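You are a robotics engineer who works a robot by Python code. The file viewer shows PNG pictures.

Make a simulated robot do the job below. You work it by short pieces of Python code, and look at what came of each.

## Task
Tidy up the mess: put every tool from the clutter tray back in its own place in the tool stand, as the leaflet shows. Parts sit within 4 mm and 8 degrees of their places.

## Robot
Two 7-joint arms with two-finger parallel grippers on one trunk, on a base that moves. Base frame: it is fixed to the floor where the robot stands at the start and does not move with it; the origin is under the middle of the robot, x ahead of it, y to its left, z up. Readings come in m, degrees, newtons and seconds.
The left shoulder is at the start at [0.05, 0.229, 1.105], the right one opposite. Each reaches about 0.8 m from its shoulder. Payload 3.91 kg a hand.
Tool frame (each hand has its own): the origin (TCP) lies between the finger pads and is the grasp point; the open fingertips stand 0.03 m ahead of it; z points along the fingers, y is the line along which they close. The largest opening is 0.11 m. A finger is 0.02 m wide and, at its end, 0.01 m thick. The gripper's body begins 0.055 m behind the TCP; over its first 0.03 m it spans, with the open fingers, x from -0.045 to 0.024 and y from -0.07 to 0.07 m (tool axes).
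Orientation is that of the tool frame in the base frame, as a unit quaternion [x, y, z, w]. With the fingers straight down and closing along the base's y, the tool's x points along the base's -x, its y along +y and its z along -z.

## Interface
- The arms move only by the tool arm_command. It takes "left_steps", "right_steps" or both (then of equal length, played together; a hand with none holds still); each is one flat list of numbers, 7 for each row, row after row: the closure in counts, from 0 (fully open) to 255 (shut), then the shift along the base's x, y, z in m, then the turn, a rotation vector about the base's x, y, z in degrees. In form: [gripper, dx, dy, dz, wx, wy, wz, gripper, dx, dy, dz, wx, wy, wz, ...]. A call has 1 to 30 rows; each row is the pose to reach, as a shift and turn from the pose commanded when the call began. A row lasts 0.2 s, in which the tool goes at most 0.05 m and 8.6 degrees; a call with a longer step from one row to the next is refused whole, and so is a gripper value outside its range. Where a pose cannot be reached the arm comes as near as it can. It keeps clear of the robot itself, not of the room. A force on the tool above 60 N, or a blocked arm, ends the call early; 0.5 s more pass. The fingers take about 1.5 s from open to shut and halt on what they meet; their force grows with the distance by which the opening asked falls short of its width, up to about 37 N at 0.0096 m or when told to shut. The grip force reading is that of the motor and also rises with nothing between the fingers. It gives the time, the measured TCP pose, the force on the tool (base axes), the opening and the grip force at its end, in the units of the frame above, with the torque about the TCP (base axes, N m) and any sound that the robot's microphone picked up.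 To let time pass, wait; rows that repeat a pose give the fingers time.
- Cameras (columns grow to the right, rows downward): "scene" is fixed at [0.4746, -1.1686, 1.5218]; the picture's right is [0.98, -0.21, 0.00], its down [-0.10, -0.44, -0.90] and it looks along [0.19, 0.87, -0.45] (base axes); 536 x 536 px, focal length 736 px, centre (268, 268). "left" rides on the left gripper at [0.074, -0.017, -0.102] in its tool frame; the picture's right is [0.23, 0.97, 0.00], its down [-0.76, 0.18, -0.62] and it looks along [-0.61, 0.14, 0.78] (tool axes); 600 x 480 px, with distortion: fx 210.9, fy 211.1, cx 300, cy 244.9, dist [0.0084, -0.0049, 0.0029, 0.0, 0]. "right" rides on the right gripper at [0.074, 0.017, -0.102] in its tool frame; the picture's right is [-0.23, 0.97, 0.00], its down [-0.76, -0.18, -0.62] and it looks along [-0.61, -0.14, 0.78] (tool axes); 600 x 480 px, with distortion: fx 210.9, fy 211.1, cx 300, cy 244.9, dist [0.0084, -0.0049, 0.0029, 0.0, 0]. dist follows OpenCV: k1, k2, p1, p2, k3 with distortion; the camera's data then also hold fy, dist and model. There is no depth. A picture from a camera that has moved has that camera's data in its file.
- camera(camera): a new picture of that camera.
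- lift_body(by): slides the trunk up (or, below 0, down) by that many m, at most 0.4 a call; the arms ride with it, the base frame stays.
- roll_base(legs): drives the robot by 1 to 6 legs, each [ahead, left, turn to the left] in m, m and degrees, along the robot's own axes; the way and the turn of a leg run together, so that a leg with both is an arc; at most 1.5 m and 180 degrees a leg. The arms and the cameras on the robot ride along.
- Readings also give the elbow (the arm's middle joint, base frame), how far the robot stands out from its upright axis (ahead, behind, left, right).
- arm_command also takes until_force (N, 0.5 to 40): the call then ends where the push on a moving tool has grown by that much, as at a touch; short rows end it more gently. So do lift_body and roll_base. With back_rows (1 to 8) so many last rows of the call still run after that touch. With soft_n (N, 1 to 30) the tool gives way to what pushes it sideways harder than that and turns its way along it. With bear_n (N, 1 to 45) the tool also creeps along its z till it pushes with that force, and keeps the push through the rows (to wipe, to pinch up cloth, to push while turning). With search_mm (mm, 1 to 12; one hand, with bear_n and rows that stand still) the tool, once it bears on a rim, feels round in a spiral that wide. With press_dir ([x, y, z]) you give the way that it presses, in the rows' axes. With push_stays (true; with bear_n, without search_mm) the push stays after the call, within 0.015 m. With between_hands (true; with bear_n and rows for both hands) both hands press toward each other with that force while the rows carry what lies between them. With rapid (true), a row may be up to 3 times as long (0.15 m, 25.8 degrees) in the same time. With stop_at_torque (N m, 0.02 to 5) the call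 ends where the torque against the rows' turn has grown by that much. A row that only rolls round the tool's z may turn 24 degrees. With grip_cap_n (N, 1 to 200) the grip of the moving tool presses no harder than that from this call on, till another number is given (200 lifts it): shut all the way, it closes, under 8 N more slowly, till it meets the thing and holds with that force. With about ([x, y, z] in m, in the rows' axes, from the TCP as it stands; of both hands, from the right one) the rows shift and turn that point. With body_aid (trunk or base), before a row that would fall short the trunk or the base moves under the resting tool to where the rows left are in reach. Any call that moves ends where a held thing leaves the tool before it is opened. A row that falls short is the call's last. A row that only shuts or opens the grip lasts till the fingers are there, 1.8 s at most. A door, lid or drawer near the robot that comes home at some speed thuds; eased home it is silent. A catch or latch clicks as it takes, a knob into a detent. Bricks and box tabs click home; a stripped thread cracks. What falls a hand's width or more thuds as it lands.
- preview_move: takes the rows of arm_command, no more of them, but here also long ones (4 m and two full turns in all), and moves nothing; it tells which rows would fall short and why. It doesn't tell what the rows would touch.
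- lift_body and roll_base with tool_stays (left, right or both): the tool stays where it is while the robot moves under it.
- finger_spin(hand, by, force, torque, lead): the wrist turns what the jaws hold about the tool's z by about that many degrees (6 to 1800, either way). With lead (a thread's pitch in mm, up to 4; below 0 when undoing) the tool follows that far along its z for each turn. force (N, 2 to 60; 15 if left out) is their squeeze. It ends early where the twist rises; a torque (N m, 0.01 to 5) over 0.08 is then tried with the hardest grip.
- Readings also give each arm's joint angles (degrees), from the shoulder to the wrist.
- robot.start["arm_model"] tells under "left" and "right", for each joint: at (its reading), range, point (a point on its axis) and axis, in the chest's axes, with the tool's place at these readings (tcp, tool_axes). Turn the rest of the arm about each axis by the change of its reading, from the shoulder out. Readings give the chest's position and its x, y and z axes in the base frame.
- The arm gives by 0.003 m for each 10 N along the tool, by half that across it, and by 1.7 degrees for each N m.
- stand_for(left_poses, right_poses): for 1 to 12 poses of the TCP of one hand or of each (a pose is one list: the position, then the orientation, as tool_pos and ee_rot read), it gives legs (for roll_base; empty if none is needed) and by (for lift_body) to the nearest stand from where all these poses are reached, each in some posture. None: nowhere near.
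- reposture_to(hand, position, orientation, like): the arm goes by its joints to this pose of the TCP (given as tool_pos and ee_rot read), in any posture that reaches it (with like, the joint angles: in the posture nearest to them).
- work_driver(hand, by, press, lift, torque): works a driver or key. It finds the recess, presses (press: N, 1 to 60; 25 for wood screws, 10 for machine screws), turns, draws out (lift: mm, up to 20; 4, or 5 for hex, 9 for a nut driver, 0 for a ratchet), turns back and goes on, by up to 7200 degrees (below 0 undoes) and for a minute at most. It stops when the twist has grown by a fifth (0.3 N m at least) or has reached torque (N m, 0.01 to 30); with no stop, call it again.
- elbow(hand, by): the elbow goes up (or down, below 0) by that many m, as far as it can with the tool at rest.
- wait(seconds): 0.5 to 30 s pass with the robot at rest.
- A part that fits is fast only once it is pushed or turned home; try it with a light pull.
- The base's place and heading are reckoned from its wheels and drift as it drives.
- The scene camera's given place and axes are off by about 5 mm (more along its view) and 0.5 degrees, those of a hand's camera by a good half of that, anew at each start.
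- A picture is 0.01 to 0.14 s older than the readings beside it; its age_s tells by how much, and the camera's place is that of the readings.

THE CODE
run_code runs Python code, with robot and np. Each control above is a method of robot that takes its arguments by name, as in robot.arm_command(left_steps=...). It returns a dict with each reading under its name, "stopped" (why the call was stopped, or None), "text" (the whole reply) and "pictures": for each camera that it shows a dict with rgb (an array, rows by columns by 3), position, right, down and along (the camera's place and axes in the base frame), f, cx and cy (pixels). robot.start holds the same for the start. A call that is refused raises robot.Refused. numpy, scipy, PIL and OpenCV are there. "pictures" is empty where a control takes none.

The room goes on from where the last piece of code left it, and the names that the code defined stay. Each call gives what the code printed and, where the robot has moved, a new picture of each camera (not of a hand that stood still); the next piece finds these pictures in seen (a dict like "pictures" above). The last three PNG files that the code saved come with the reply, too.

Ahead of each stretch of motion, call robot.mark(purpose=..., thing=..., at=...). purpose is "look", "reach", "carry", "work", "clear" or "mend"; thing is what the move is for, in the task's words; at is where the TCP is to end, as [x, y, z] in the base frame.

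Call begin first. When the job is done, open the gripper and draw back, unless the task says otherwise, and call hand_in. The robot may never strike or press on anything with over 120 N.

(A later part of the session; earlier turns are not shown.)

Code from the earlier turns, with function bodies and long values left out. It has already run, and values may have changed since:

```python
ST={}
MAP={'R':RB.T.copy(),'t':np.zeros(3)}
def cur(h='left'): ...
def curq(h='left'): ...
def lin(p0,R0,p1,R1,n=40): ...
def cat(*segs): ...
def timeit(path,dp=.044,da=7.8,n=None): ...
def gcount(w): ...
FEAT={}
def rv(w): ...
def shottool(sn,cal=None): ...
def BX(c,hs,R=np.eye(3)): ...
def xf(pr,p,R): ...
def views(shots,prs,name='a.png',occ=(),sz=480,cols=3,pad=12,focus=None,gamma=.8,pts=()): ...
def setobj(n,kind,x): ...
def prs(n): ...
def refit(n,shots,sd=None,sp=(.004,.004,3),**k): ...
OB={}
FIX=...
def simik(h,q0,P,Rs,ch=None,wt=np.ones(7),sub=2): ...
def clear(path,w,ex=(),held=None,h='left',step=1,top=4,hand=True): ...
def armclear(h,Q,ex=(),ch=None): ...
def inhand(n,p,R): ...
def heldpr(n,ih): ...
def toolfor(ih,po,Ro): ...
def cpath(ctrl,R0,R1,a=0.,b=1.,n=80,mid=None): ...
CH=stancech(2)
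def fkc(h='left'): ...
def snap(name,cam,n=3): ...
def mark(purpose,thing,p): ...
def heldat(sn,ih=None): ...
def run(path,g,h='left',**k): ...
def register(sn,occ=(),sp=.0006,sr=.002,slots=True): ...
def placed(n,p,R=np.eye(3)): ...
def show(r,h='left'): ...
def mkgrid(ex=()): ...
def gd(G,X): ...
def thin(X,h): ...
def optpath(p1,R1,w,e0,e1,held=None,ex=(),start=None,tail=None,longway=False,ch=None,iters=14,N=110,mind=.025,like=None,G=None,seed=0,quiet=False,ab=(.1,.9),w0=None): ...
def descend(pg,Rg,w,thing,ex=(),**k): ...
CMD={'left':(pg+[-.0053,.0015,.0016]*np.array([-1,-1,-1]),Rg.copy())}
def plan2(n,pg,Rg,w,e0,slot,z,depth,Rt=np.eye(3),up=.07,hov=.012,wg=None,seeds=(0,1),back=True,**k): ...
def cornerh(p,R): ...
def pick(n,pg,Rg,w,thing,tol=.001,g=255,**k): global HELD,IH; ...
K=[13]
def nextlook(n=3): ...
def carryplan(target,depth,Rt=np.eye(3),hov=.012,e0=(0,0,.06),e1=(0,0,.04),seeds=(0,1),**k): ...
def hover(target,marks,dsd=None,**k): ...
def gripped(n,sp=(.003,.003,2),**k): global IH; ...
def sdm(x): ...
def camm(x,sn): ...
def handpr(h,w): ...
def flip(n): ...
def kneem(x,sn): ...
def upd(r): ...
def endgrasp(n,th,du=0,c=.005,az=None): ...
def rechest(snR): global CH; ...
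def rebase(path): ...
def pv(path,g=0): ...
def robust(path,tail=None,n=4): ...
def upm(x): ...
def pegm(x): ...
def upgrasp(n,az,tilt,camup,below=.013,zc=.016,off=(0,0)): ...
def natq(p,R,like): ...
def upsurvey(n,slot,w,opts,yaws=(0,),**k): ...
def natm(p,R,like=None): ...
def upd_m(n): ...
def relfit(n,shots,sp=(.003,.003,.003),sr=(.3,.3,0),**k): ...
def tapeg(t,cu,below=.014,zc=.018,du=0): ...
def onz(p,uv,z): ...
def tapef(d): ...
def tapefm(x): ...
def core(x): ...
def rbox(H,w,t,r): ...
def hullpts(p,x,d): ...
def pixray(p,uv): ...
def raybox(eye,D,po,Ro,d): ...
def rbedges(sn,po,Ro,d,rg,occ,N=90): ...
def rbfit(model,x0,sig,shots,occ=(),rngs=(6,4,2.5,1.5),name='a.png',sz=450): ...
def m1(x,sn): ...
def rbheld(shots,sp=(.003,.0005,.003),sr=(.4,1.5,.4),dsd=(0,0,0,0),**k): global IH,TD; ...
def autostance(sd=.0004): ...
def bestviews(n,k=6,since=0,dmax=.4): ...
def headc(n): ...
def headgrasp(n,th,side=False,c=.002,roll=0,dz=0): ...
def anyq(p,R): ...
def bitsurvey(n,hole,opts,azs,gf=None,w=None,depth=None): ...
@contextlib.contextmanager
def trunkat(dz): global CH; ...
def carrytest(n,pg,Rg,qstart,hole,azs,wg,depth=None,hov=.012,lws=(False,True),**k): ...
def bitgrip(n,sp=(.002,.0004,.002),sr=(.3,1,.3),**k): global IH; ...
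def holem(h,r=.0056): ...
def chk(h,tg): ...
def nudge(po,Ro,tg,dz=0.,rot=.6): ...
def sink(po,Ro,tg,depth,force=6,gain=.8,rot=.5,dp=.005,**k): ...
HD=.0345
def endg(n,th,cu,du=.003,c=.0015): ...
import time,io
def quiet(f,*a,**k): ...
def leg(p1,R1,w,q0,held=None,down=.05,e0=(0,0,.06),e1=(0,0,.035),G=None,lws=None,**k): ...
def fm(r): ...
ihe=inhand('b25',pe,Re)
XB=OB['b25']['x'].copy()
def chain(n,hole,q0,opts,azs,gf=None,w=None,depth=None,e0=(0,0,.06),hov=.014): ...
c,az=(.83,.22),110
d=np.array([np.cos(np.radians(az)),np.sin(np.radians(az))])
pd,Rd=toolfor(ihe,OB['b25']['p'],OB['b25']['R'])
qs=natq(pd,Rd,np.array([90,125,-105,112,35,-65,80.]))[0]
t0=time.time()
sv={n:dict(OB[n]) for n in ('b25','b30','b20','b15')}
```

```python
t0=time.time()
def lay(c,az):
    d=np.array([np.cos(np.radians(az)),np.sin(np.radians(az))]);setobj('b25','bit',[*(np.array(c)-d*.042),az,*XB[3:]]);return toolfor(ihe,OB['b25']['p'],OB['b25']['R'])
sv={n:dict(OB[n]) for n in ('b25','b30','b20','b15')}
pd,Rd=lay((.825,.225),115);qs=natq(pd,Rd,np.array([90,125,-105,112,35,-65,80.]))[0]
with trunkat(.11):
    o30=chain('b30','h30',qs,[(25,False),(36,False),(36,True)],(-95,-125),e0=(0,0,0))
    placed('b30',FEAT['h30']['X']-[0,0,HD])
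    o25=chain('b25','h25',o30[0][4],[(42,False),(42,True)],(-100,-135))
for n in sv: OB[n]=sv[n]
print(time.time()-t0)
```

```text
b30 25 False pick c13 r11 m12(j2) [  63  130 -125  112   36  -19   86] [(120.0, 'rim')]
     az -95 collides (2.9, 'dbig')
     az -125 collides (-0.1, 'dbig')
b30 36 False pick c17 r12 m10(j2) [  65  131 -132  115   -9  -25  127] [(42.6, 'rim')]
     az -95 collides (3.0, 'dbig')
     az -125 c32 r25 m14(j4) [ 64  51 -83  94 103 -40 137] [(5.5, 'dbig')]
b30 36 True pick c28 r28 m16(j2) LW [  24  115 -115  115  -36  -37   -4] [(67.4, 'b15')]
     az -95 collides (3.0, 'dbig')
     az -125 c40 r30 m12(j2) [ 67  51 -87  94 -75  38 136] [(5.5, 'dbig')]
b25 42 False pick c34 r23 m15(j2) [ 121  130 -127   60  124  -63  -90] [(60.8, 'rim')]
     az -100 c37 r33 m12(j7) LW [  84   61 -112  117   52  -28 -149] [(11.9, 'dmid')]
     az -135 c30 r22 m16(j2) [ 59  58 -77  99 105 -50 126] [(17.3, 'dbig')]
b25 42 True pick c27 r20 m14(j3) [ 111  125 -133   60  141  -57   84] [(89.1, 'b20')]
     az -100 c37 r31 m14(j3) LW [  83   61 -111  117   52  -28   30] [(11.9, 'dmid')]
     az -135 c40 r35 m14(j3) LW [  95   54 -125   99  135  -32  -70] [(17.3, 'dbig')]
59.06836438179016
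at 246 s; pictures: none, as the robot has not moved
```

```python
pe,Re=endg('b25',46,False);pre=pe+[-.008,0,.045];G=mkgrid()
res=[optpath(pre,Re,.102,np.array([.005,.008,.07]),np.array([-.008,0,.035]),tail=lin(pre,Re,pe,Re,4),G=G,seed=s_,like=np.array([75,88,-105,35,115,-25,3.])) for s_ in (0,1)]
path,c,Q=min(res,key=lambda x:x[1])
print(clear((path[0][:30],path[1][:30]),.046,step=1),clear((path[0][30:],path[1][30:]),.102,step=2));print(pv(cat(path,lin(pre,Re,pe,Re))));print(path[0][::10].round(3).tolist());print(Q[::6].round().astype(int))
```

```text
cost 32.9 rows 23 endq [  86.   85. -126.   34.  124.  -23.    1.] margin [60. 46. 21. 29. 40. 31. 33.] mid clear 39 arm 21 ikerr 3.3 zmax 1.04
cost 33.2 rows 24 endq [  84.   85. -123.   34.  123.  -23.    2.] margin [60. 49. 24. 29. 39. 23. 33.] mid clear 39 arm 21 ikerr 3.2 zmax 1.06
[(4.9, 'b35', 2, (-10, -23, 30)), (11.3, 'roll', 0, (-10, -33, 30)), (22.3, 'pegs', 0, (-10, -33, 23)), (22.8, 'dbig', 0, (-45, -8, -60))] [(27.0, 'b25', 88, (10, 51, 30)), (30.6, 'sd', 32, (10, 61, 30)), (31.8, 'penB', 2, (-10, -61, 30)), (42.1, 'leaf', 52, (-10, -61, 30))]
every row is in reach
[[0.549, -0.427, 0.883], [0.565, -0.405, 0.938], [0.598, -0.365, 0.971], [0.642, -0.317, 0.996], [0.692, -0.27, 1.022], [0.745, -0.218, 1.042], [0.801, -0.155, 1.042], [0.857, -0.074, 1.016], [0.912, 0.015, 0.976], [0.96, 0.102, 0.938], [1.001, 0.177, 0.911], [1.03, 0.229, 0.888]]
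[[  91   41  -98   84  119  -47  138]
 [  99   51  -95   89  122  -58  137]
 [ 103   63  -92   89  123  -70  122]
 [ 108   72  -90   83  119  -81  101]
 [ 110   84  -89   79  107  -84   75]
 [ 108   96  -92   76   88  -74   49]
 [ 102  101  -99   66   73  -53   32]
 [  99   95 -112   46   87  -35   16]]
at 246 s; pictures: scene
```

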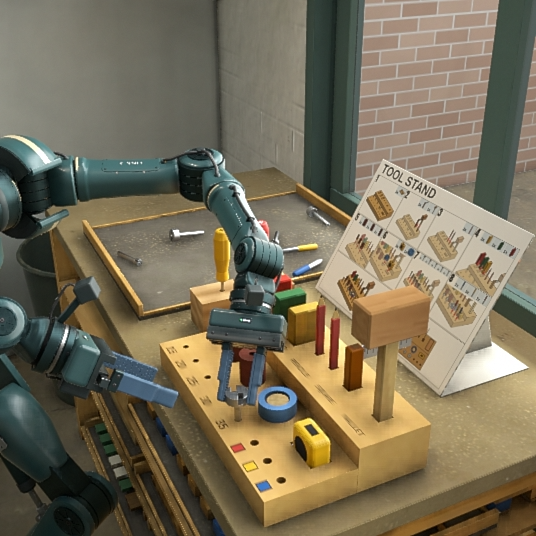

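```python
mark('clear','35 mm Forstner bit',path[0][-1])
r=run(path,(gcount(.046),gcount(.102),.3,.75),gstart=gcount(.046))
sh_=nextlook();print('read-fk',((cur()[0]-fkc()[0])*1e3).round(1))
x0=OB['b25']['x'].copy();refit('b25',sh_[:1],sp=(.003,.003,1.5));print(((OB['b25']['x']-x0)[:3]*[1e3,1e3,1]).round(1))
views([sh_[0],sh_[2]],prs('b25'),sz=700,cols=2)
register(sh_[1]);views(sh_[1:],prs('b35')+prs('roll'),occ=FIX['stand'],sz=600,name='b.png')
```

```text
t 251.5  | p [1.0446 0.2478 0.8636] F [ 0.6 -1.1 -0.1] T [ 0.02  0.03 -0.01] open 0.1015 gf 0.1 q [  90.   93. -107.   43.   92.  -33.   14.] elb [0.61 0.24 1.05]
  err mm [1.6 0.2 2. ] deg [0.34 0.24 0.19] cmd-fk [-1.6 -0.2 -2. ] trunk 0.222
read-fk [-0.4  1.7 -0.5]
fit [ 1.0666  0.2039 92.9168  0.07    0.0047  0.014   0.0125] sd [0.0003 0.0001 0.3265 0.     0.     0.     0.    ] {'L59': (69, 0.4)}
[ 1.1  0.4 -0.4]
  R59 9 marks, rms 0.06 corr [ 0.1 -0.  -1.2 -0.4  0.6 -1. ]
at 252 s; pictures: scene, left, a.png, b.png
```

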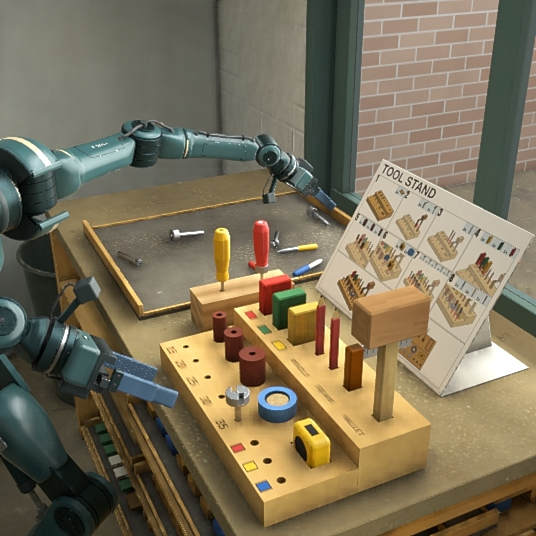

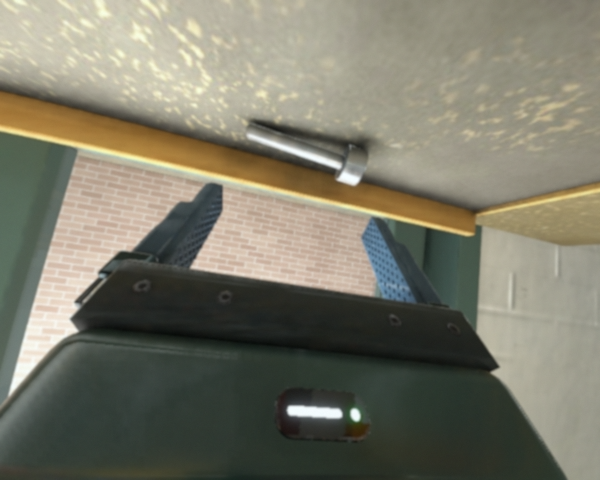

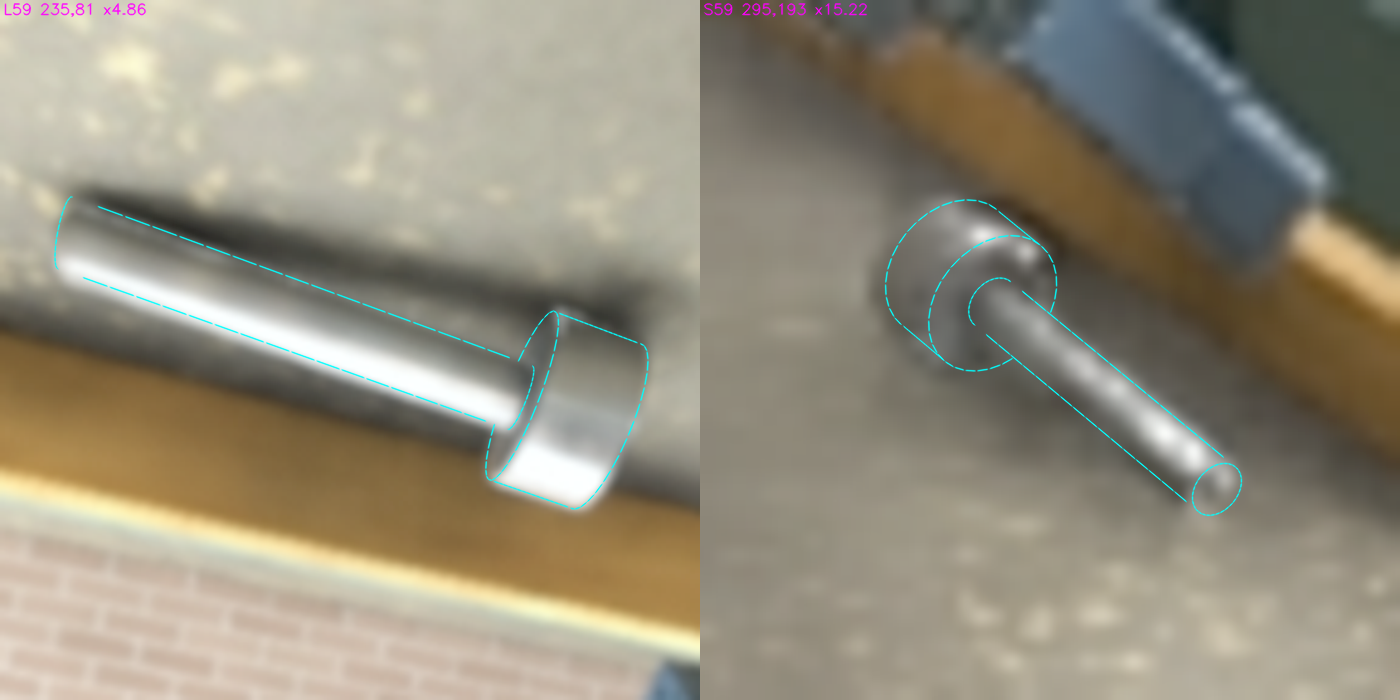

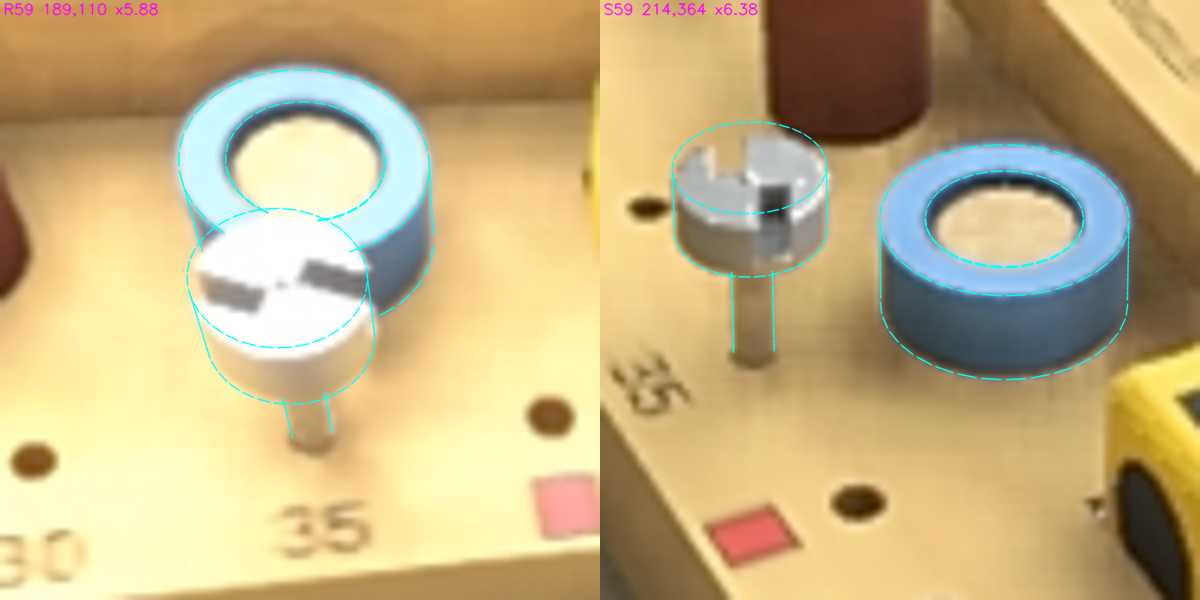

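```python
pe,Re=endg('b25',46,False,du=.002,c=.004)
r=descend(pe,Re,.102,'25 mm Forstner bit',ex=['table'],quiet=True);print(r['stopped'],'corner %.1f'%(cornerh(*fkc())*1e3),(MAP['R']@ST['left_force']).round(1),'read-fk',((cur()[0]-fkc()[0])*1e3).round(1))
K[0]+=1;sn='L%d'%K[0];snap(sn,'left',4);snap('S%d'%K[0],'scene',4)
x=relfit('b25',[sn],sp=(.002,.002,.002),sr=(.3,.3,1));print(((x[:3]-OB['b25']['p'])*1e3).round(1))
tp,tR=shottool(sn);Rb_=rv(np.radians(x[3:6]))@OB['b25']['R']
print('shank end in tool',(tR.T@(x[:3]-tp)*1e3).round(1),'point',(tR.T@(x[:3]+Rb_[:,2]*.087-tp)*1e3).round(1))
views([sn,'S%d'%K[0]],upd_m('b25')(x)+xf(handpr('left',ST['left_opening'])[:4],tp,tR),sz=750,cols=2,focus=[BX(OB['b25']['p']+[0,.042,.005],[.02,.065,.015])])
```

```text
[(7.4, 'b25', 68, (10, -51, 30)), (18.6, 'rim', 76, (-10, -61, 30)), (31.8, 'b20', 76, (83, -18, -96))]

  err mm [-1.   1.5 -0.6] deg [-0.   -0.25  0.33] cmd-fk [ 0.3 -1.6 -0.4] trunk 0.225
None corner 3.5 [-0.4  0.3  0.1] read-fk [ 0.8  1.9 -0.1]
fit [ 1.0674  0.2037  0.7936 -0.378  -0.0339  1.1211] sd [0.0005 0.0001 0.0002 0.1852 0.2994 0.5987] {'L60': (70, 0.28)}
[ 0.9 -0.2  1.4]
shank end in tool [  8.5 -45.1  27.8] point [ 2.8 41.4 20.6]
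at 253 s; pictures: scene, left, a.png
```

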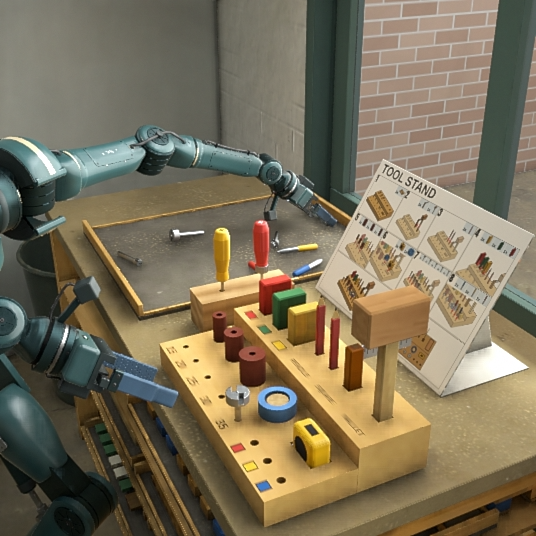

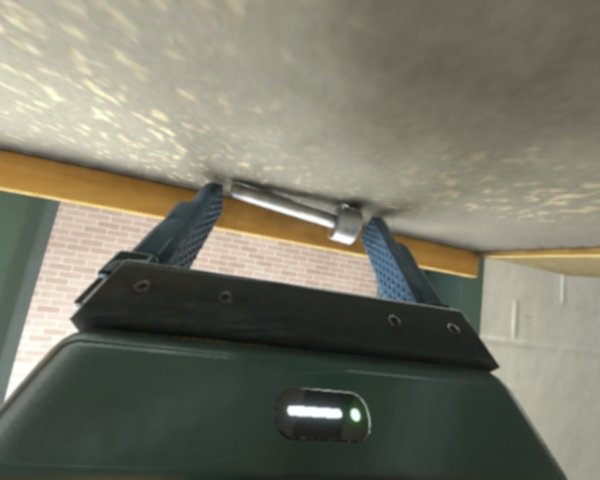

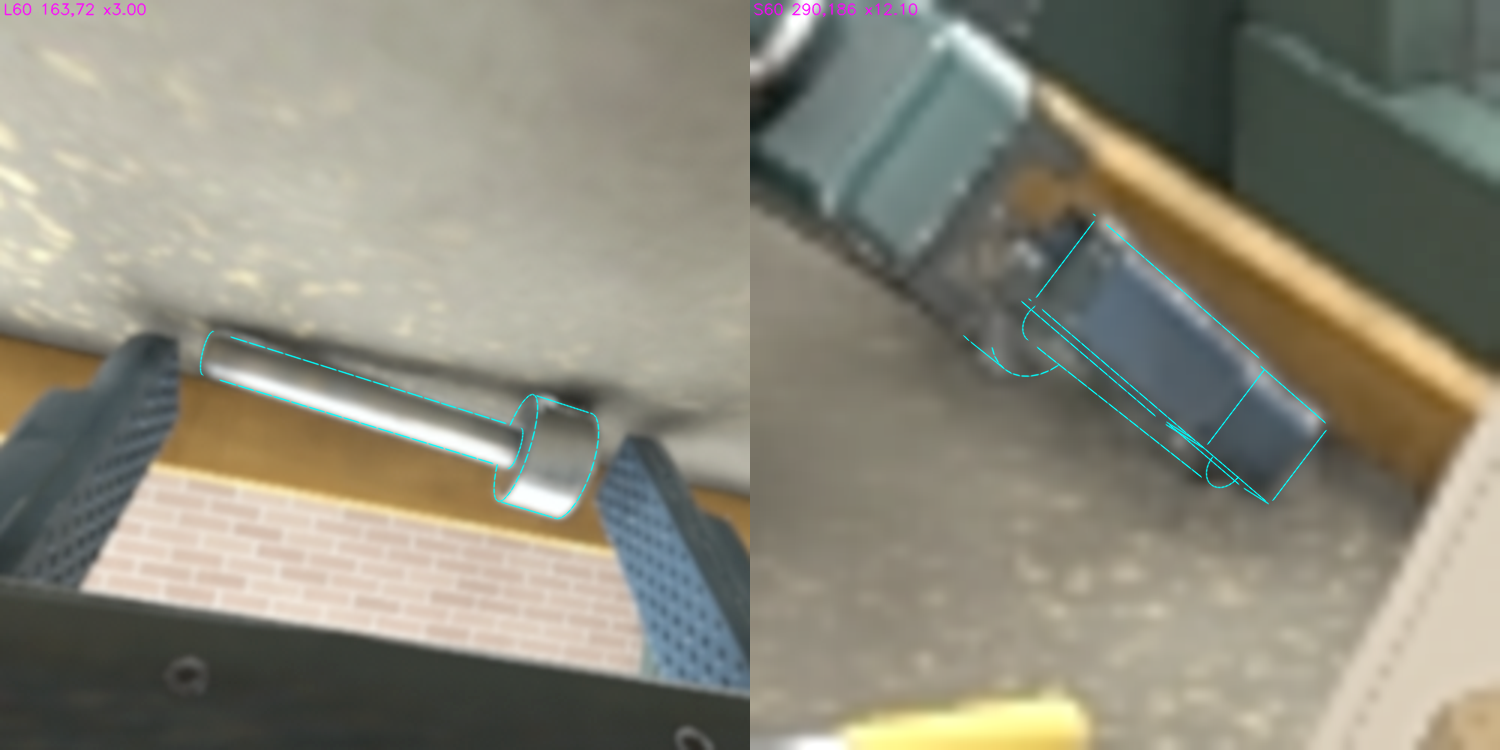

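```python
OB['b25']['p']=x[:3].copy();OB['b25']['R']=Rb_
p,R=fkc();mv=R[:,1]*-.0015+[0,0,-.0012]
r=run(lin(p,R,p+mv,R,5),gcount(.102),gend=255,blend=0,n=1,grip_cap_n=18);HELD='b25'
K[0]+=1;sn='L%d'%K[0];snap(sn,'left',4)
x=relfit('b25',[sn],sp=(.002,.002,.002),sr=(.5,.5,1.5));print(((x[:3]-OB['b25']['p'])*1e3).round(1))
OB['b25']['p']=x[:3].copy();OB['b25']['R']=rv(np.radians(x[3:6]))@OB['b25']['R'];IH=inhand('b25',*shottool(sn));print('shank end in tool',(IH[0]*1e3).round(1),'point',((IH[0]+IH[1][:,2]*.087)*1e3).round(1))
views([sn],prs('b25'),sz=800,cols=1,pad=30)
```

```text
t 253.9  | p [1.0498 0.246  0.8181] F [-0.4 -0.4  0.4] T [-0.04 -0.03  0.03] open 0.0843 gf 17.5 q [  79.   87. -115.   35.  118.  -24.    4.] elb [0.63 0.22 1.04]
  err mm [-1.   0.2 -0.7] deg [ 0.15  0.12 -0.01] cmd-fk [ 1.2 -1.9  0.3] trunk 0.225
fit [ 1.0664  0.2052  0.7939 -0.0216 -0.0046  0.2631] sd [0.0007 0.0002 0.0002 0.2257 0.4985 0.686 ] {'L61': (66, 0.26)}
[-1.1  1.5  0.2]
shank end in tool [  6.8 -42.4  26.2] point [ 1.6 44.1 18.9]
at 254 s; pictures: scene, left, a.png
```

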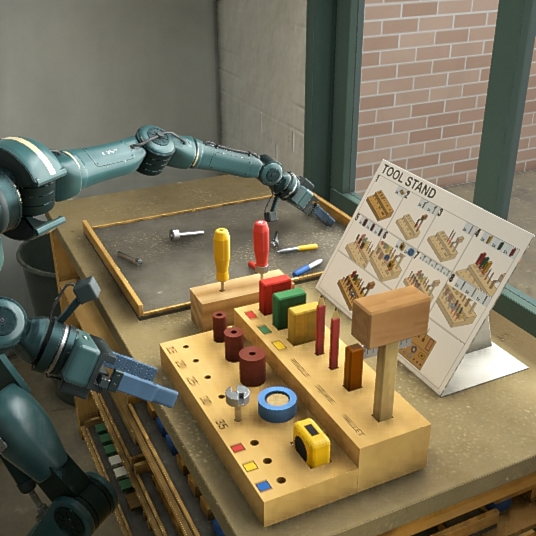

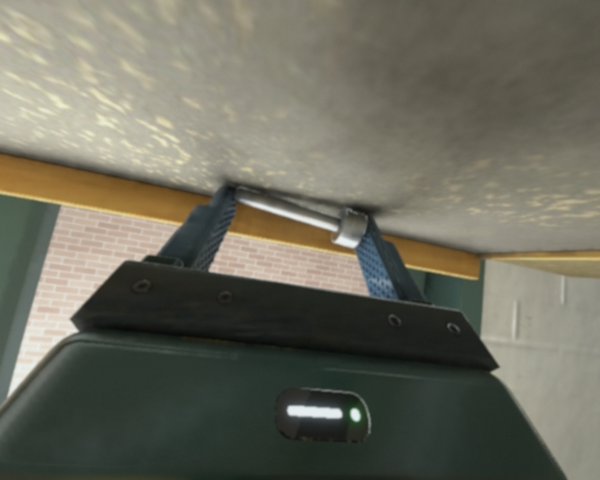

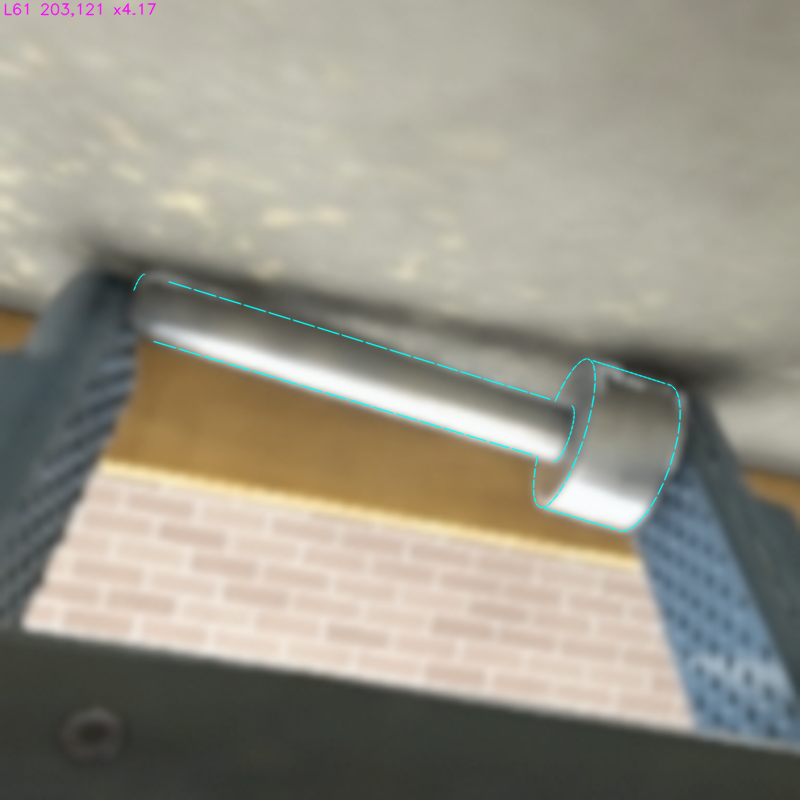

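```python
ihe=IH;XB=np.array([0,0,0,.07,.0047,.014,.0125])
cur25=dict(OB['b25']);pd,Rd=lay((.825,.222),113);tg25=dict(OB['b25']);OB['b25']=cur25
p0,R0=fkc();print('set-down corner %.1f'%(cornerh(pd,Rd)*1e3),'tilt',np.degrees(np.arccos(-Rd[2,2])).round(1),'side',Rd[2,1].round(3),[a[:2] for a in clear((pd,Rd),.102,ex=['b25','table'],top=3)])
ph=pd+[0,0,.011]
path=cpath([p0,p0+[-.008,0,.04],(p0+ph)/2+[0,0,.05],ph+[.008,0,.032],ph],R0,Rd,.12,.85)
print(clear(path,.085,ex=['b25','table'],held=heldpr('b25',IH),step=2));print(pv(cat(path,lin(ph,Rd,pd,Rd))))
Pn,Rn=timeit(path);Q=simik('left',curq(),Pn,Rn);Q=Q[0] if isinstance(Q,tuple) else Q;print(Q[::2].round().astype(int),armclear('left',Q))
```

```text
set-down corner 0.2 tilt 46.1 side 0.009 [(20.5, 'b20'), (25.1, 'b30'), (60.4, 'pyellow')]
[(20.7, 'rim', 0, (-10, -52, 30)), (26.5, 'b20', 62, (10, -52, 30)), (39.7, 'b30', 78, (10, 58, 3))]
every row is in reach
[[  87   91 -114   42  101  -27   13]
 [  89  109 -102   75   59  -42   49]
 [  88  120 -101  100   44  -55   71]
 [  88  126 -106  115   35  -62   86]] [(129, 'table'), (130, 'b20')]
at 254 s; pictures: scene
```

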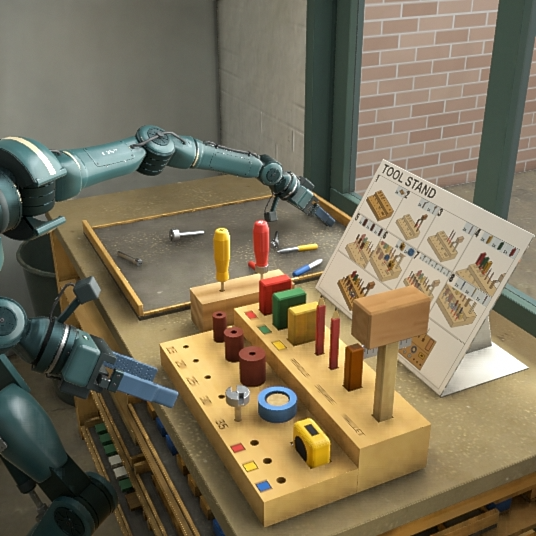

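```python
mark('carry','25 mm Forstner bit',pd)
r=run(path,255,dp=.036);assert not r['stopped'] and ST['left_opening']>.08
p0,R0=fkc();print('corner %.1f'%(cornerh(p0,R0)*1e3))
r=run(lin(p0,R0,np.array([p0[0],p0[1],pd[2]-.003]),Rd,10),255,dp=.004,until_force=2.5,blend=0);print('corner %.1f'%(cornerh(*fkc())*1e3),(MAP['R']@ST['left_force']).round(1))
K[0]+=1;sn='L%d'%K[0];snap(sn,'left',4);views([sn],heldat(sn),sz=800,cols=1,pad=30)
```

```text
t 256.2  | p [0.8139 0.2177 0.824 ] F [-0.6  0.   0. ] T [-0.03 -0.01  0.02] open 0.0843 gf 17.2 q [  83.  125. -107.  115.   33.  -60.   92.] elb [0.48 0.35 1.07]
  err mm [ 2.3  0.8 -1.6] deg [ 0.2  -0.03  0.17] cmd-fk [-2.3 -0.8  1.6] trunk 0.225
corner 9.6
t 257.8 STOP: stopped in row 5 (left hand): the force on the tool changed by as much as was asked; the c | p [0.8151 0.2195 0.8176] F [-0.4  0.3 -0.1] T [-0.07 -0.03  0.01] open 0.0843 gf 16.6 q [  83.  125. -108.  115.   32.  -59.   93.] elb [0.48 0.35 1.07]
  err mm [-0.5  1.1  5. ] deg [0.15 0.05 0.2 ] cmd-fk None trunk 0.227
corner 2.2 [-0.4  0.3 -0.1]
at 258 s; pictures: scene, left, a.png
```

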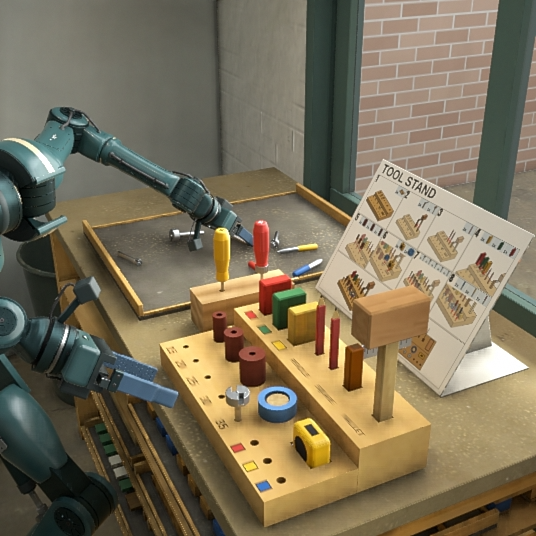

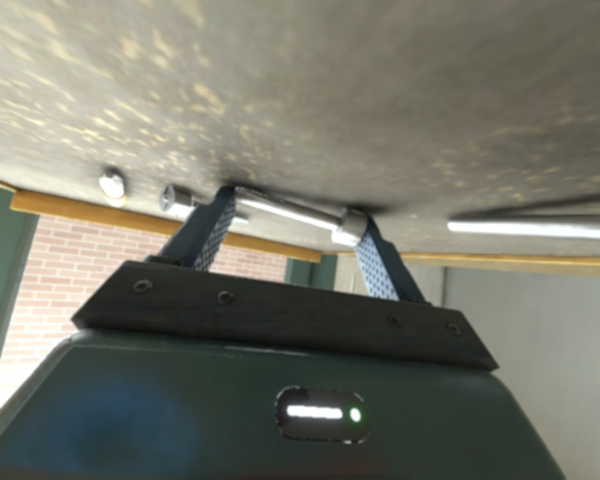

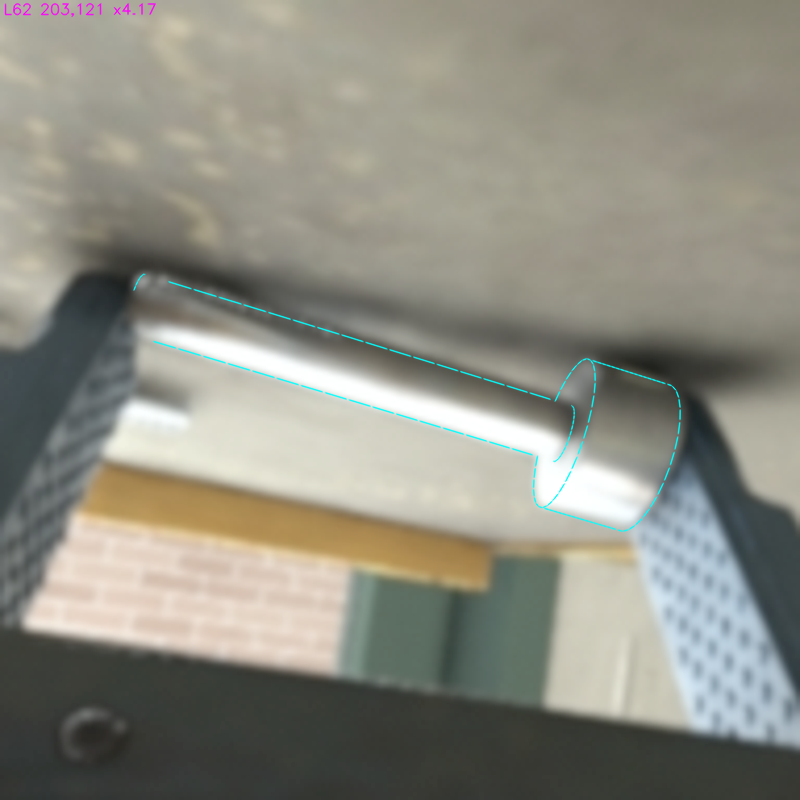

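```python
tp,tR=shottool(sn);po=tp+tR@IH[0];ax=(tR@IH[1])[:,2]
setobj('b25','bit',[po[0],po[1],np.degrees(np.arctan2(ax[1],ax[0])),*XB[3:]]);HELD=None
mark('clear','25 mm Forstner bit',fkc()[0]+[0,0,.115])
r=upd(robot.arm_command(left_steps=[gcount(.099),0,0,0,0,0,0],grip_cap_n=200));show(r)
r=upd(robot.lift_body(by=.115,tool_stays='right'));CMD['left']=None;show(r);print(r['stopped'],ST['chest position'],CH[0])
sh_=nextlook();register(sh_[1],sp=.002);print('read-fk',((cur()[0]-fkc()[0])*1e3).round(1),'right',((cur('right')[0]-fkc('right')[0])*1e3).round(1))
x0=OB['b25']['x'].copy();refit('b25',[sh_[0],sh_[2]],sp=(.004,.004,4));print(((OB['b25']['x']-x0)[:3]*[1e3,1e3,1]).round(1))
views([sh_[0],sh_[2]],prs('b25')+prs('b30'),sz=750,cols=2)
```

```text
t 258.4  | p [0.8129 0.2191 0.8185] F [ 0.9 -0.7  0.2] T [-0.   -0.01  0.02] open 0.099 gf 0.1 q [  83.  125. -108.  115.   32.  -59.   93.] elb [0.48 0.35 1.07]
t 260.7  | p [0.814  0.2185 0.932 ] F [ 0.4  0.3 -0.9] T [ 0.    0.02 -0.02] open 0.099 gf 0.1 q [  83.  125. -108.  115.   32.  -59.   93.] elb [0.48 0.35 1.18]
None [0.1402, 0.0107, 1.1709] [ 0.139  -0.0235  1.1703]
  R63 9 marks, rms 0.06 corr [-0.1 -1.2 -0.6 -1.1  0.  -0.3]
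read-fk [ 0.9 -0.4  0.5] right [-1.2  0.1 -0.7]
fit [  0.8438   0.1855 113.4244   0.07     0.0047   0.014    0.0125] sd [0.0002 0.0001 0.2184 0.     0.     0.     0.    ] {'L63': (63, 0.31), 'S63': (54, 0.55)}
[0.5 0.1 0.2]
at 261 s; pictures: scene, left, a.png
```

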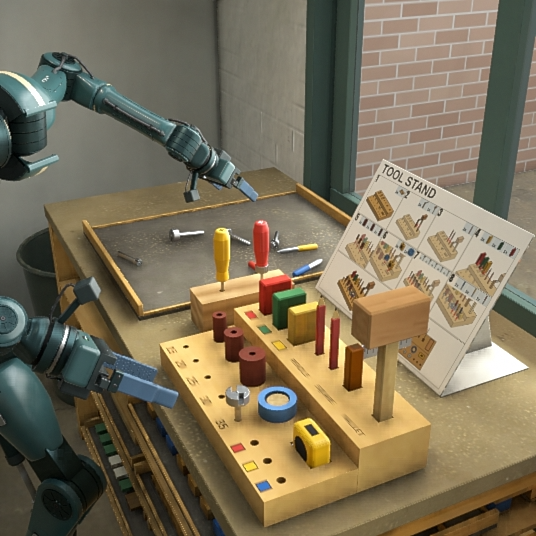

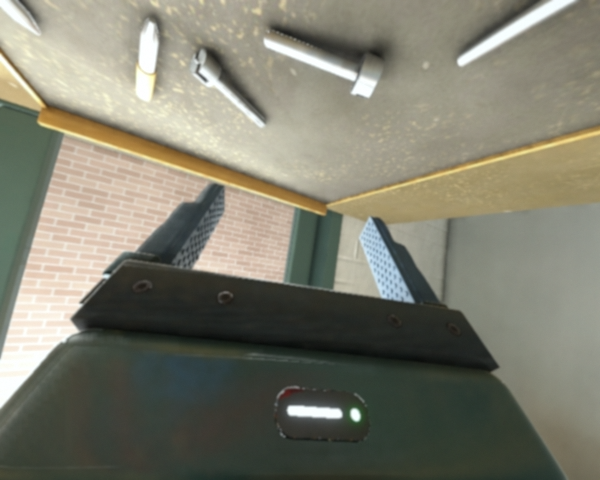

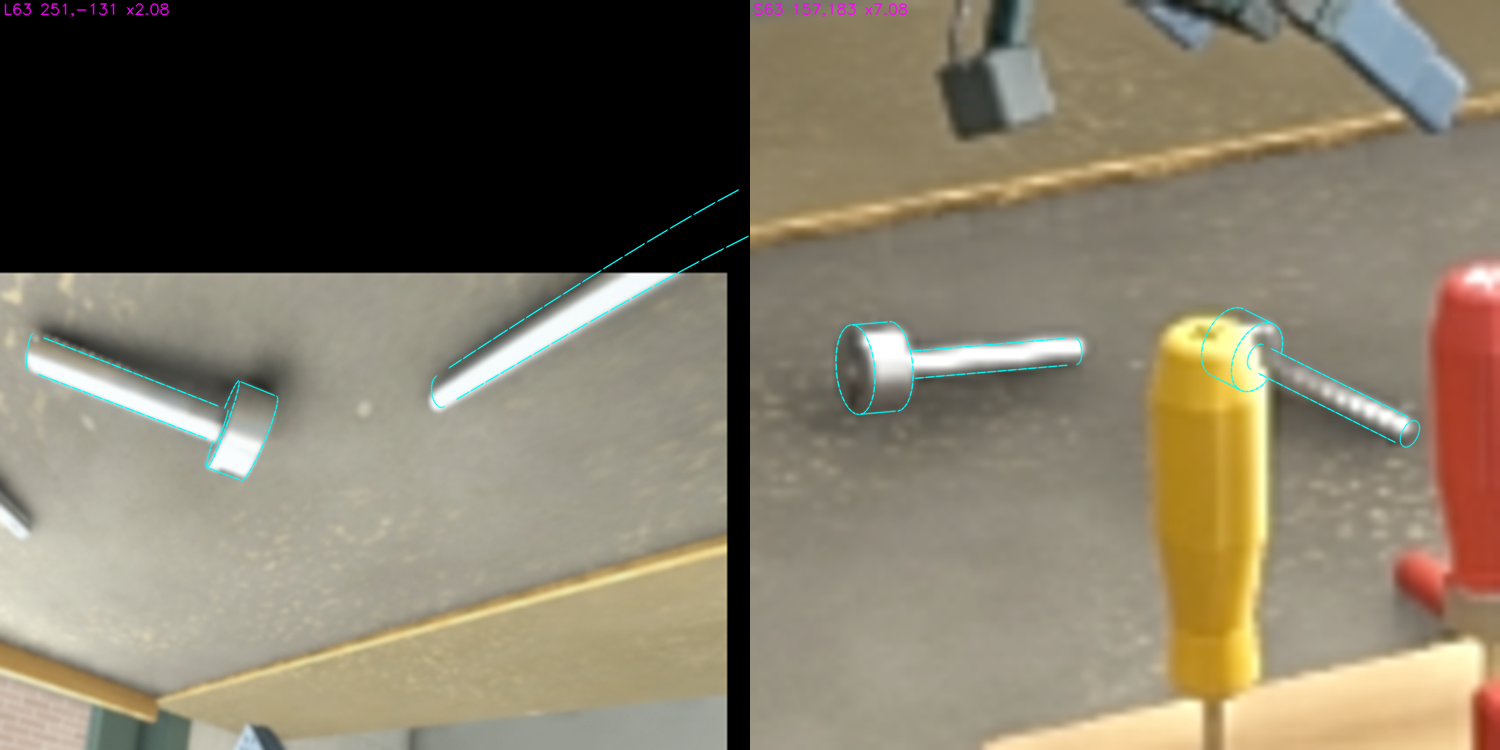

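```python
setobj('b30','bit',[*OB['b30']['x'][:3],.07,.0047,.014,.015])
o30=chain('b30','h30',curq(),[(32,False),(38,False)],(-70,-132,-145),e0=(0,0,0))
```

```text
b30 32 False pick c16 r13 m11(j2) [  60  129 -128  114   -2  -22  124] [(111.7, 'rim')]
     az -70 c55 r43 m10(j4) LW [  84   44 -117  116   14  -54  -86] [(12.2, 'dbig')]
     az -132 c35 r27 m15(j4) [ 66  50 -87  88 120 -41 117] [(5.9, 'dbig')]
     az -145 c33 r26 m13(j4) [ 67  45 -84  78 126 -55 102] [(10.1, 'dbig')]
b30 38 False pick c17 r12 m14(j2) [  28  115 -118  116  144   40   -6] [(36.5, 'rim')]
     az -70 c49 r46 m11(j5) LW [  70   46  -96  114   26  -58 -106] [(12.3, 'dbig')]
     az -132 c39 r31 m10(j2) [ 65  49 -82  90 107 -47 128] [(9.2, 'dbig')]
     az -145 c36 r28 m12(j5) [ 64  44 -78  80 114 -59 111] [(13.2, 'b35')]
at 261 s; pictures: none, as the robot has not moved
```

```python
pg,Rg=headgrasp('b30',34,False,c=.004);Rt=Rz(np.array(-52.))
pre=pg+[0,0,.05];G=mkgrid()
res=[optpath(pre,Rg,.045,np.array([-.01,.005,0]),np.array([0,0,.02]),tail=lin(pre,Rg,pg,Rg,4),G=G,seed=s_,like=np.array([60,129,-128,114,-2,-22,124.])) for s_ in (0,1)]
path,c,Q=min(res,key=lambda x:x[1]);print(Q[::6].round().astype(int));print(clear(path,.099,step=3));tx=pv(cat(path,lin(pre,Rg,pg,Rg)));print(tx,path[0][::15].round(3).tolist())
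```

```text
cost 14.7 rows 11 endq [  60.  129. -129.  115.   -8.  -24.  129.] margin [ 85.  11.  14.  20. 132.  42.  30.] mid clear 37 arm 30 ikerr 1.1 zmax 0.94
cost 13.3 rows 10 endq [  62.  130. -129.  115.   -6.  -24.  125.] margin [ 83.  11.  12.  20. 132.  49.  46.] mid clear 37 arm 30 ikerr 1.1 zmax 0.93
[[  83  125 -108  115   32  -59   93]
 [  84  125 -110  117   28  -61   96]
 [  86  123 -118  121   13  -65  108]
 [  87  127 -130  124   -8  -63  120]
 [  85  133 -135  121  -25  -49  125]
 [  74  134 -128  116  -19  -32  126]
 [  54  134 -118  118   -2  -22  124]
 [  50  136 -118  121    0  -20  124]]
[(44.0, 'b30', 81, (10, 50, 30)), (44.5, 'b15', 69, (101, -10, -115)), (60.6, 'b25', 66, (10, 50, 30)), (80.3, 'rim', 78, (101, -10, -115))]
every row is in reach [[0.813, 0.219, 0.931], [0.806, 0.212, 0.929], [0.799, 0.196, 0.92], [0.775, 0.197, 0.903], [0.753, 0.215, 0.884], [0.747, 0.244, 0.87], [0.735, 0.272, 0.869], [0.702, 0.286, 0.88]]
at 261 s; pictures: scene
```

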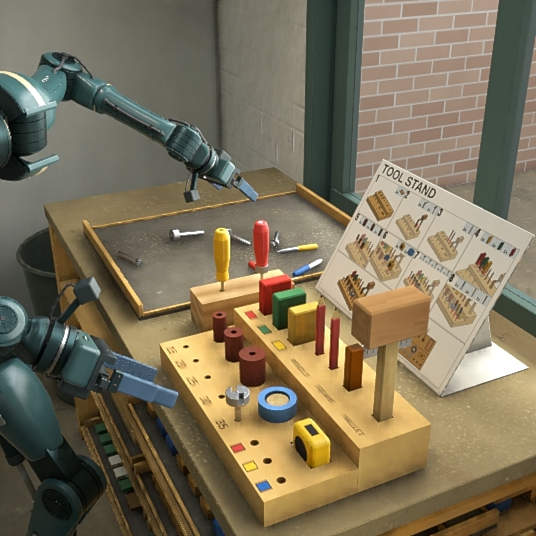

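```python
p0,R0=fkc();path=cpath([p0,p0*.5+pre*.5+[0,0,.008],pre+[.004,-.003,.012],pre],R0,Rg,0,.95)
Pn,Rn=timeit(cat(path,lin(pre,Rg,pg,Rg)));Q=simik('left',curq(),Pn,Rn);Q=Q[0] if isinstance(Q,tuple) else Q;print(Q.round().astype(int));print(clear(path,.06,step=3))
tx=pv(cat(path,lin(pre,Rg,pg,Rg)));print(tx)
if tx.startswith('every'):
    mark('reach','30 mm Forstner bit',pg)
    r=run(path,(gcount(.099),gcount(.045),0,.9),dp=.03,da=5)
    sh_=nextlook();print('read-fk',((cur()[0]-fkc()[0])*1e3).round(1))
    x0=OB['b30']['x'].copy();refit('b30',[sh_[0],sh_[2]],sp=(.002,.002,1.5));print(((OB['b30']['x']-x0)[:3]*[1e3,1e3,1]).round(1))
    views([sh_[0],sh_[2]],prs('b30'),sz=600,cols=2)
```

```text
[[  82  128 -109  117   31  -57   93]
 [  81  133 -112  120   30  -52   91]
 [  78  139 -114  122   30  -44   87]
 [  74  144 -117  122   31  -35   82]
 [  72  144 -122  120   31  -26   78]
 [  79  143 -128  117   27  -27   79]
 [  82  143 -131  115   25  -27   79]]
[(33.3, 'b30', 78, (10, 30, 30)), (124.2, 'rim', 78, (10, 40, 30))]
every row is in reach
t 263.0  | p [0.6832 0.288  0.8729] F [ 0.1  0.3 -0.2] T [0. 0. 0.] open 0.0462 gf 0.2 q [  67.  142. -121.  120.   27.  -23.   86.] elb [0.4  0.36 1.26]
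  err mm [ 0.4 -1.2 -0.4] deg [-0.38  0.05 -0.12] cmd-fk [-0.4  1.2  0.4] trunk 0.112
read-fk [-0.2  0.7  1.4]
fit [   0.7695    0.2986 -173.6467    0.07      0.0047    0.014     0.015 ] sd [0.0002 0.0003 0.2505 0.     0.     0.     0.    ] {'L64': (54, 0.64), 'S64': (70, 0.54)}
[0.6 0.8 0.2]
at 263 s; pictures: scene, left, a.png
```

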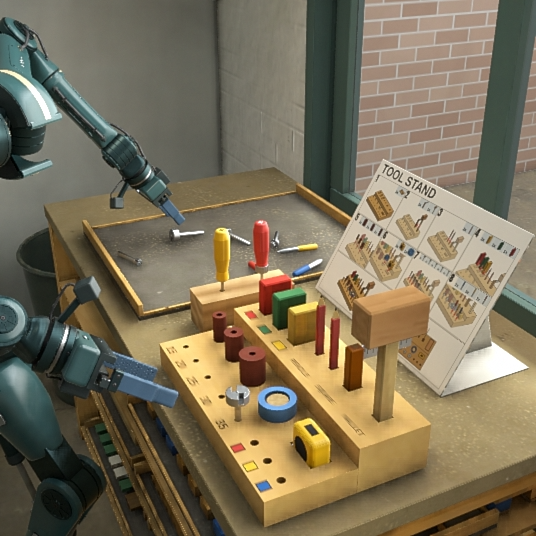

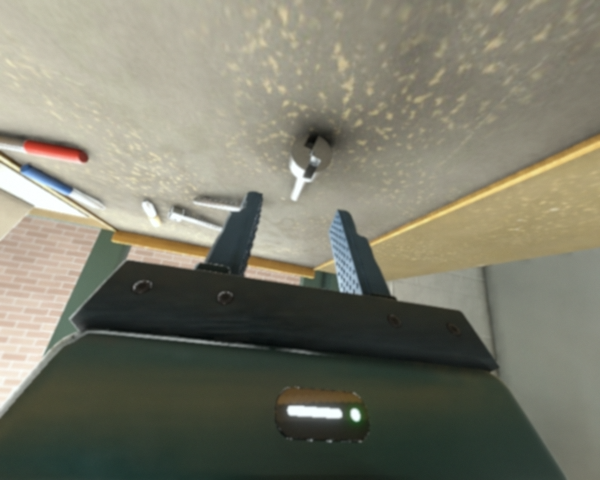

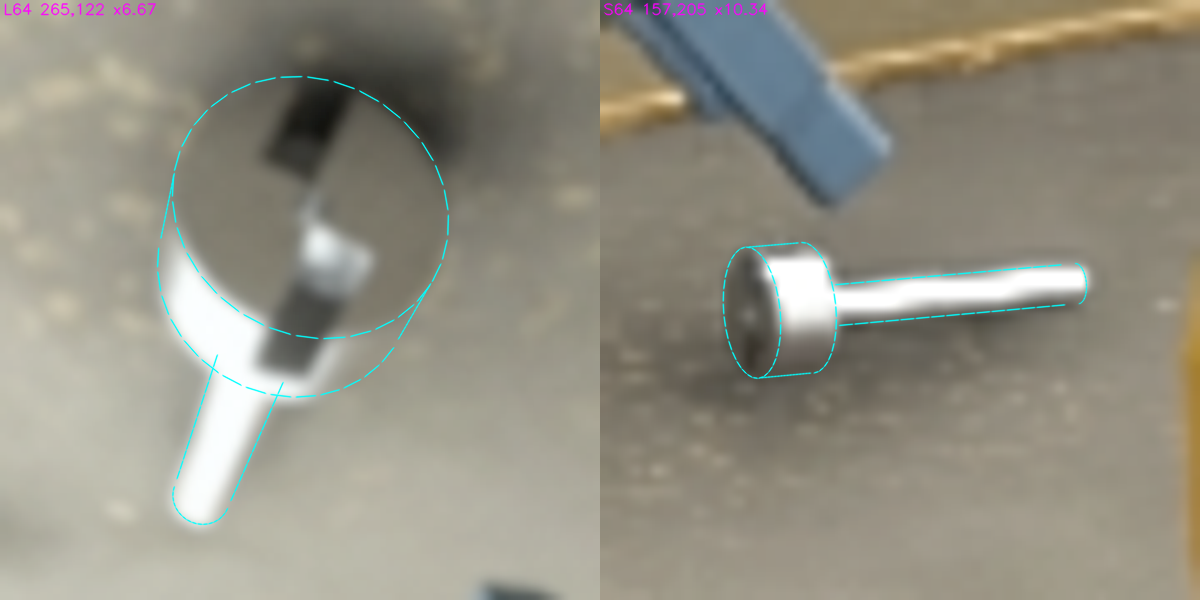

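```python
pg,Rg=headgrasp('b30',34,False,c=.004)
pick('b30',pg,Rg,.045,'30 mm Forstner bit',tol=.0015)
sn=bitgrip('b30',sr=(.1,.3,.1))
tgt=FEAT['h30']['X'].copy()
path,ok=carryplan(tgt,HD,Rt=Rt,hov=.013,e0=(.012,-.005,.055),e1=(0,0,.04));print(ok,path[0][::10].round(3).tolist())
```

```text
[(7.4, 'b30', 60, (10, 22, 30)), (119.5, 'rim', 76, (-10, 32, 30))]

  err mm [-0.1 -1.6  0.4] deg [0.04 0.12 0.02] cmd-fk [-0.1  2.2 -0.2] trunk 0.112
  corner above floor 4.4 F [-0.1  0.1  0. ]
t 264.9  | p [0.6846 0.2899 0.8225] F [-0.9  0.2  0.7] T [-0.02 -0.01  0.01] open 0.0279 gf 36.6 q [  79.  140. -131.  115.   20.  -26.   87.] elb [0.4  0.37 1.2 ]
  err mm [-0.2  0.4  0.1] deg [ 0.05  0.01 -0.08] cmd-fk [ 0.1  1.7 -0.3] trunk 0.112
  corner above floor 4.5
read-fk [1.4 0.5 0. ] ih [-0.0552 -0.      0.0735]
shift [ 0.2 -0.3 -0.2] turn [ 0.  -0.2  0. ] d [70.   4.7 14.  15. ] | end [0.7693 0.2987 0.7924] axis [-0.984 -0.109  0.143] yaw -83.7
cost 31.1 rows 20 endq [ 66.  47. -84.  81. 122. -53. 107.] margin [91.  7. 16. 14. 42. 41. 52.] mid clear 18 arm 20 ikerr 1.7 zmax 0.99
cost 30.5 rows 20 endq [ 68.  47. -86.  81. 124. -52. 106.] margin [88.  7. 16. 13. 40. 36. 54.] mid clear 28 arm 23 ikerr 2.7 zmax 0.99
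[(20.6, 'stand', 117, (-55, -5, 73)), (21.3, 'b25', 9, (-53, -4, 76)), (34.8, 'dsm', 87, (-57, -4, 71)), (36.3, 'dbig', 111, (-57, -4, 71))]
every row is in reach
True [[0.683, 0.289, 0.822], [0.705, 0.25, 0.861], [0.732, 0.17, 0.879], [0.739, 0.09, 0.894], [0.711, 0.041, 0.921], [0.663, 0.009, 0.952], [0.615, -0.025, 0.978], [0.582, -0.077, 0.989], [0.565, -0.145, 0.99], [0.557, -0.219, 0.984], [0.554, -0.291, 0.974], [0.554, -0.344, 0.956]]
at 265 s; pictures: scene, left, a.png
```

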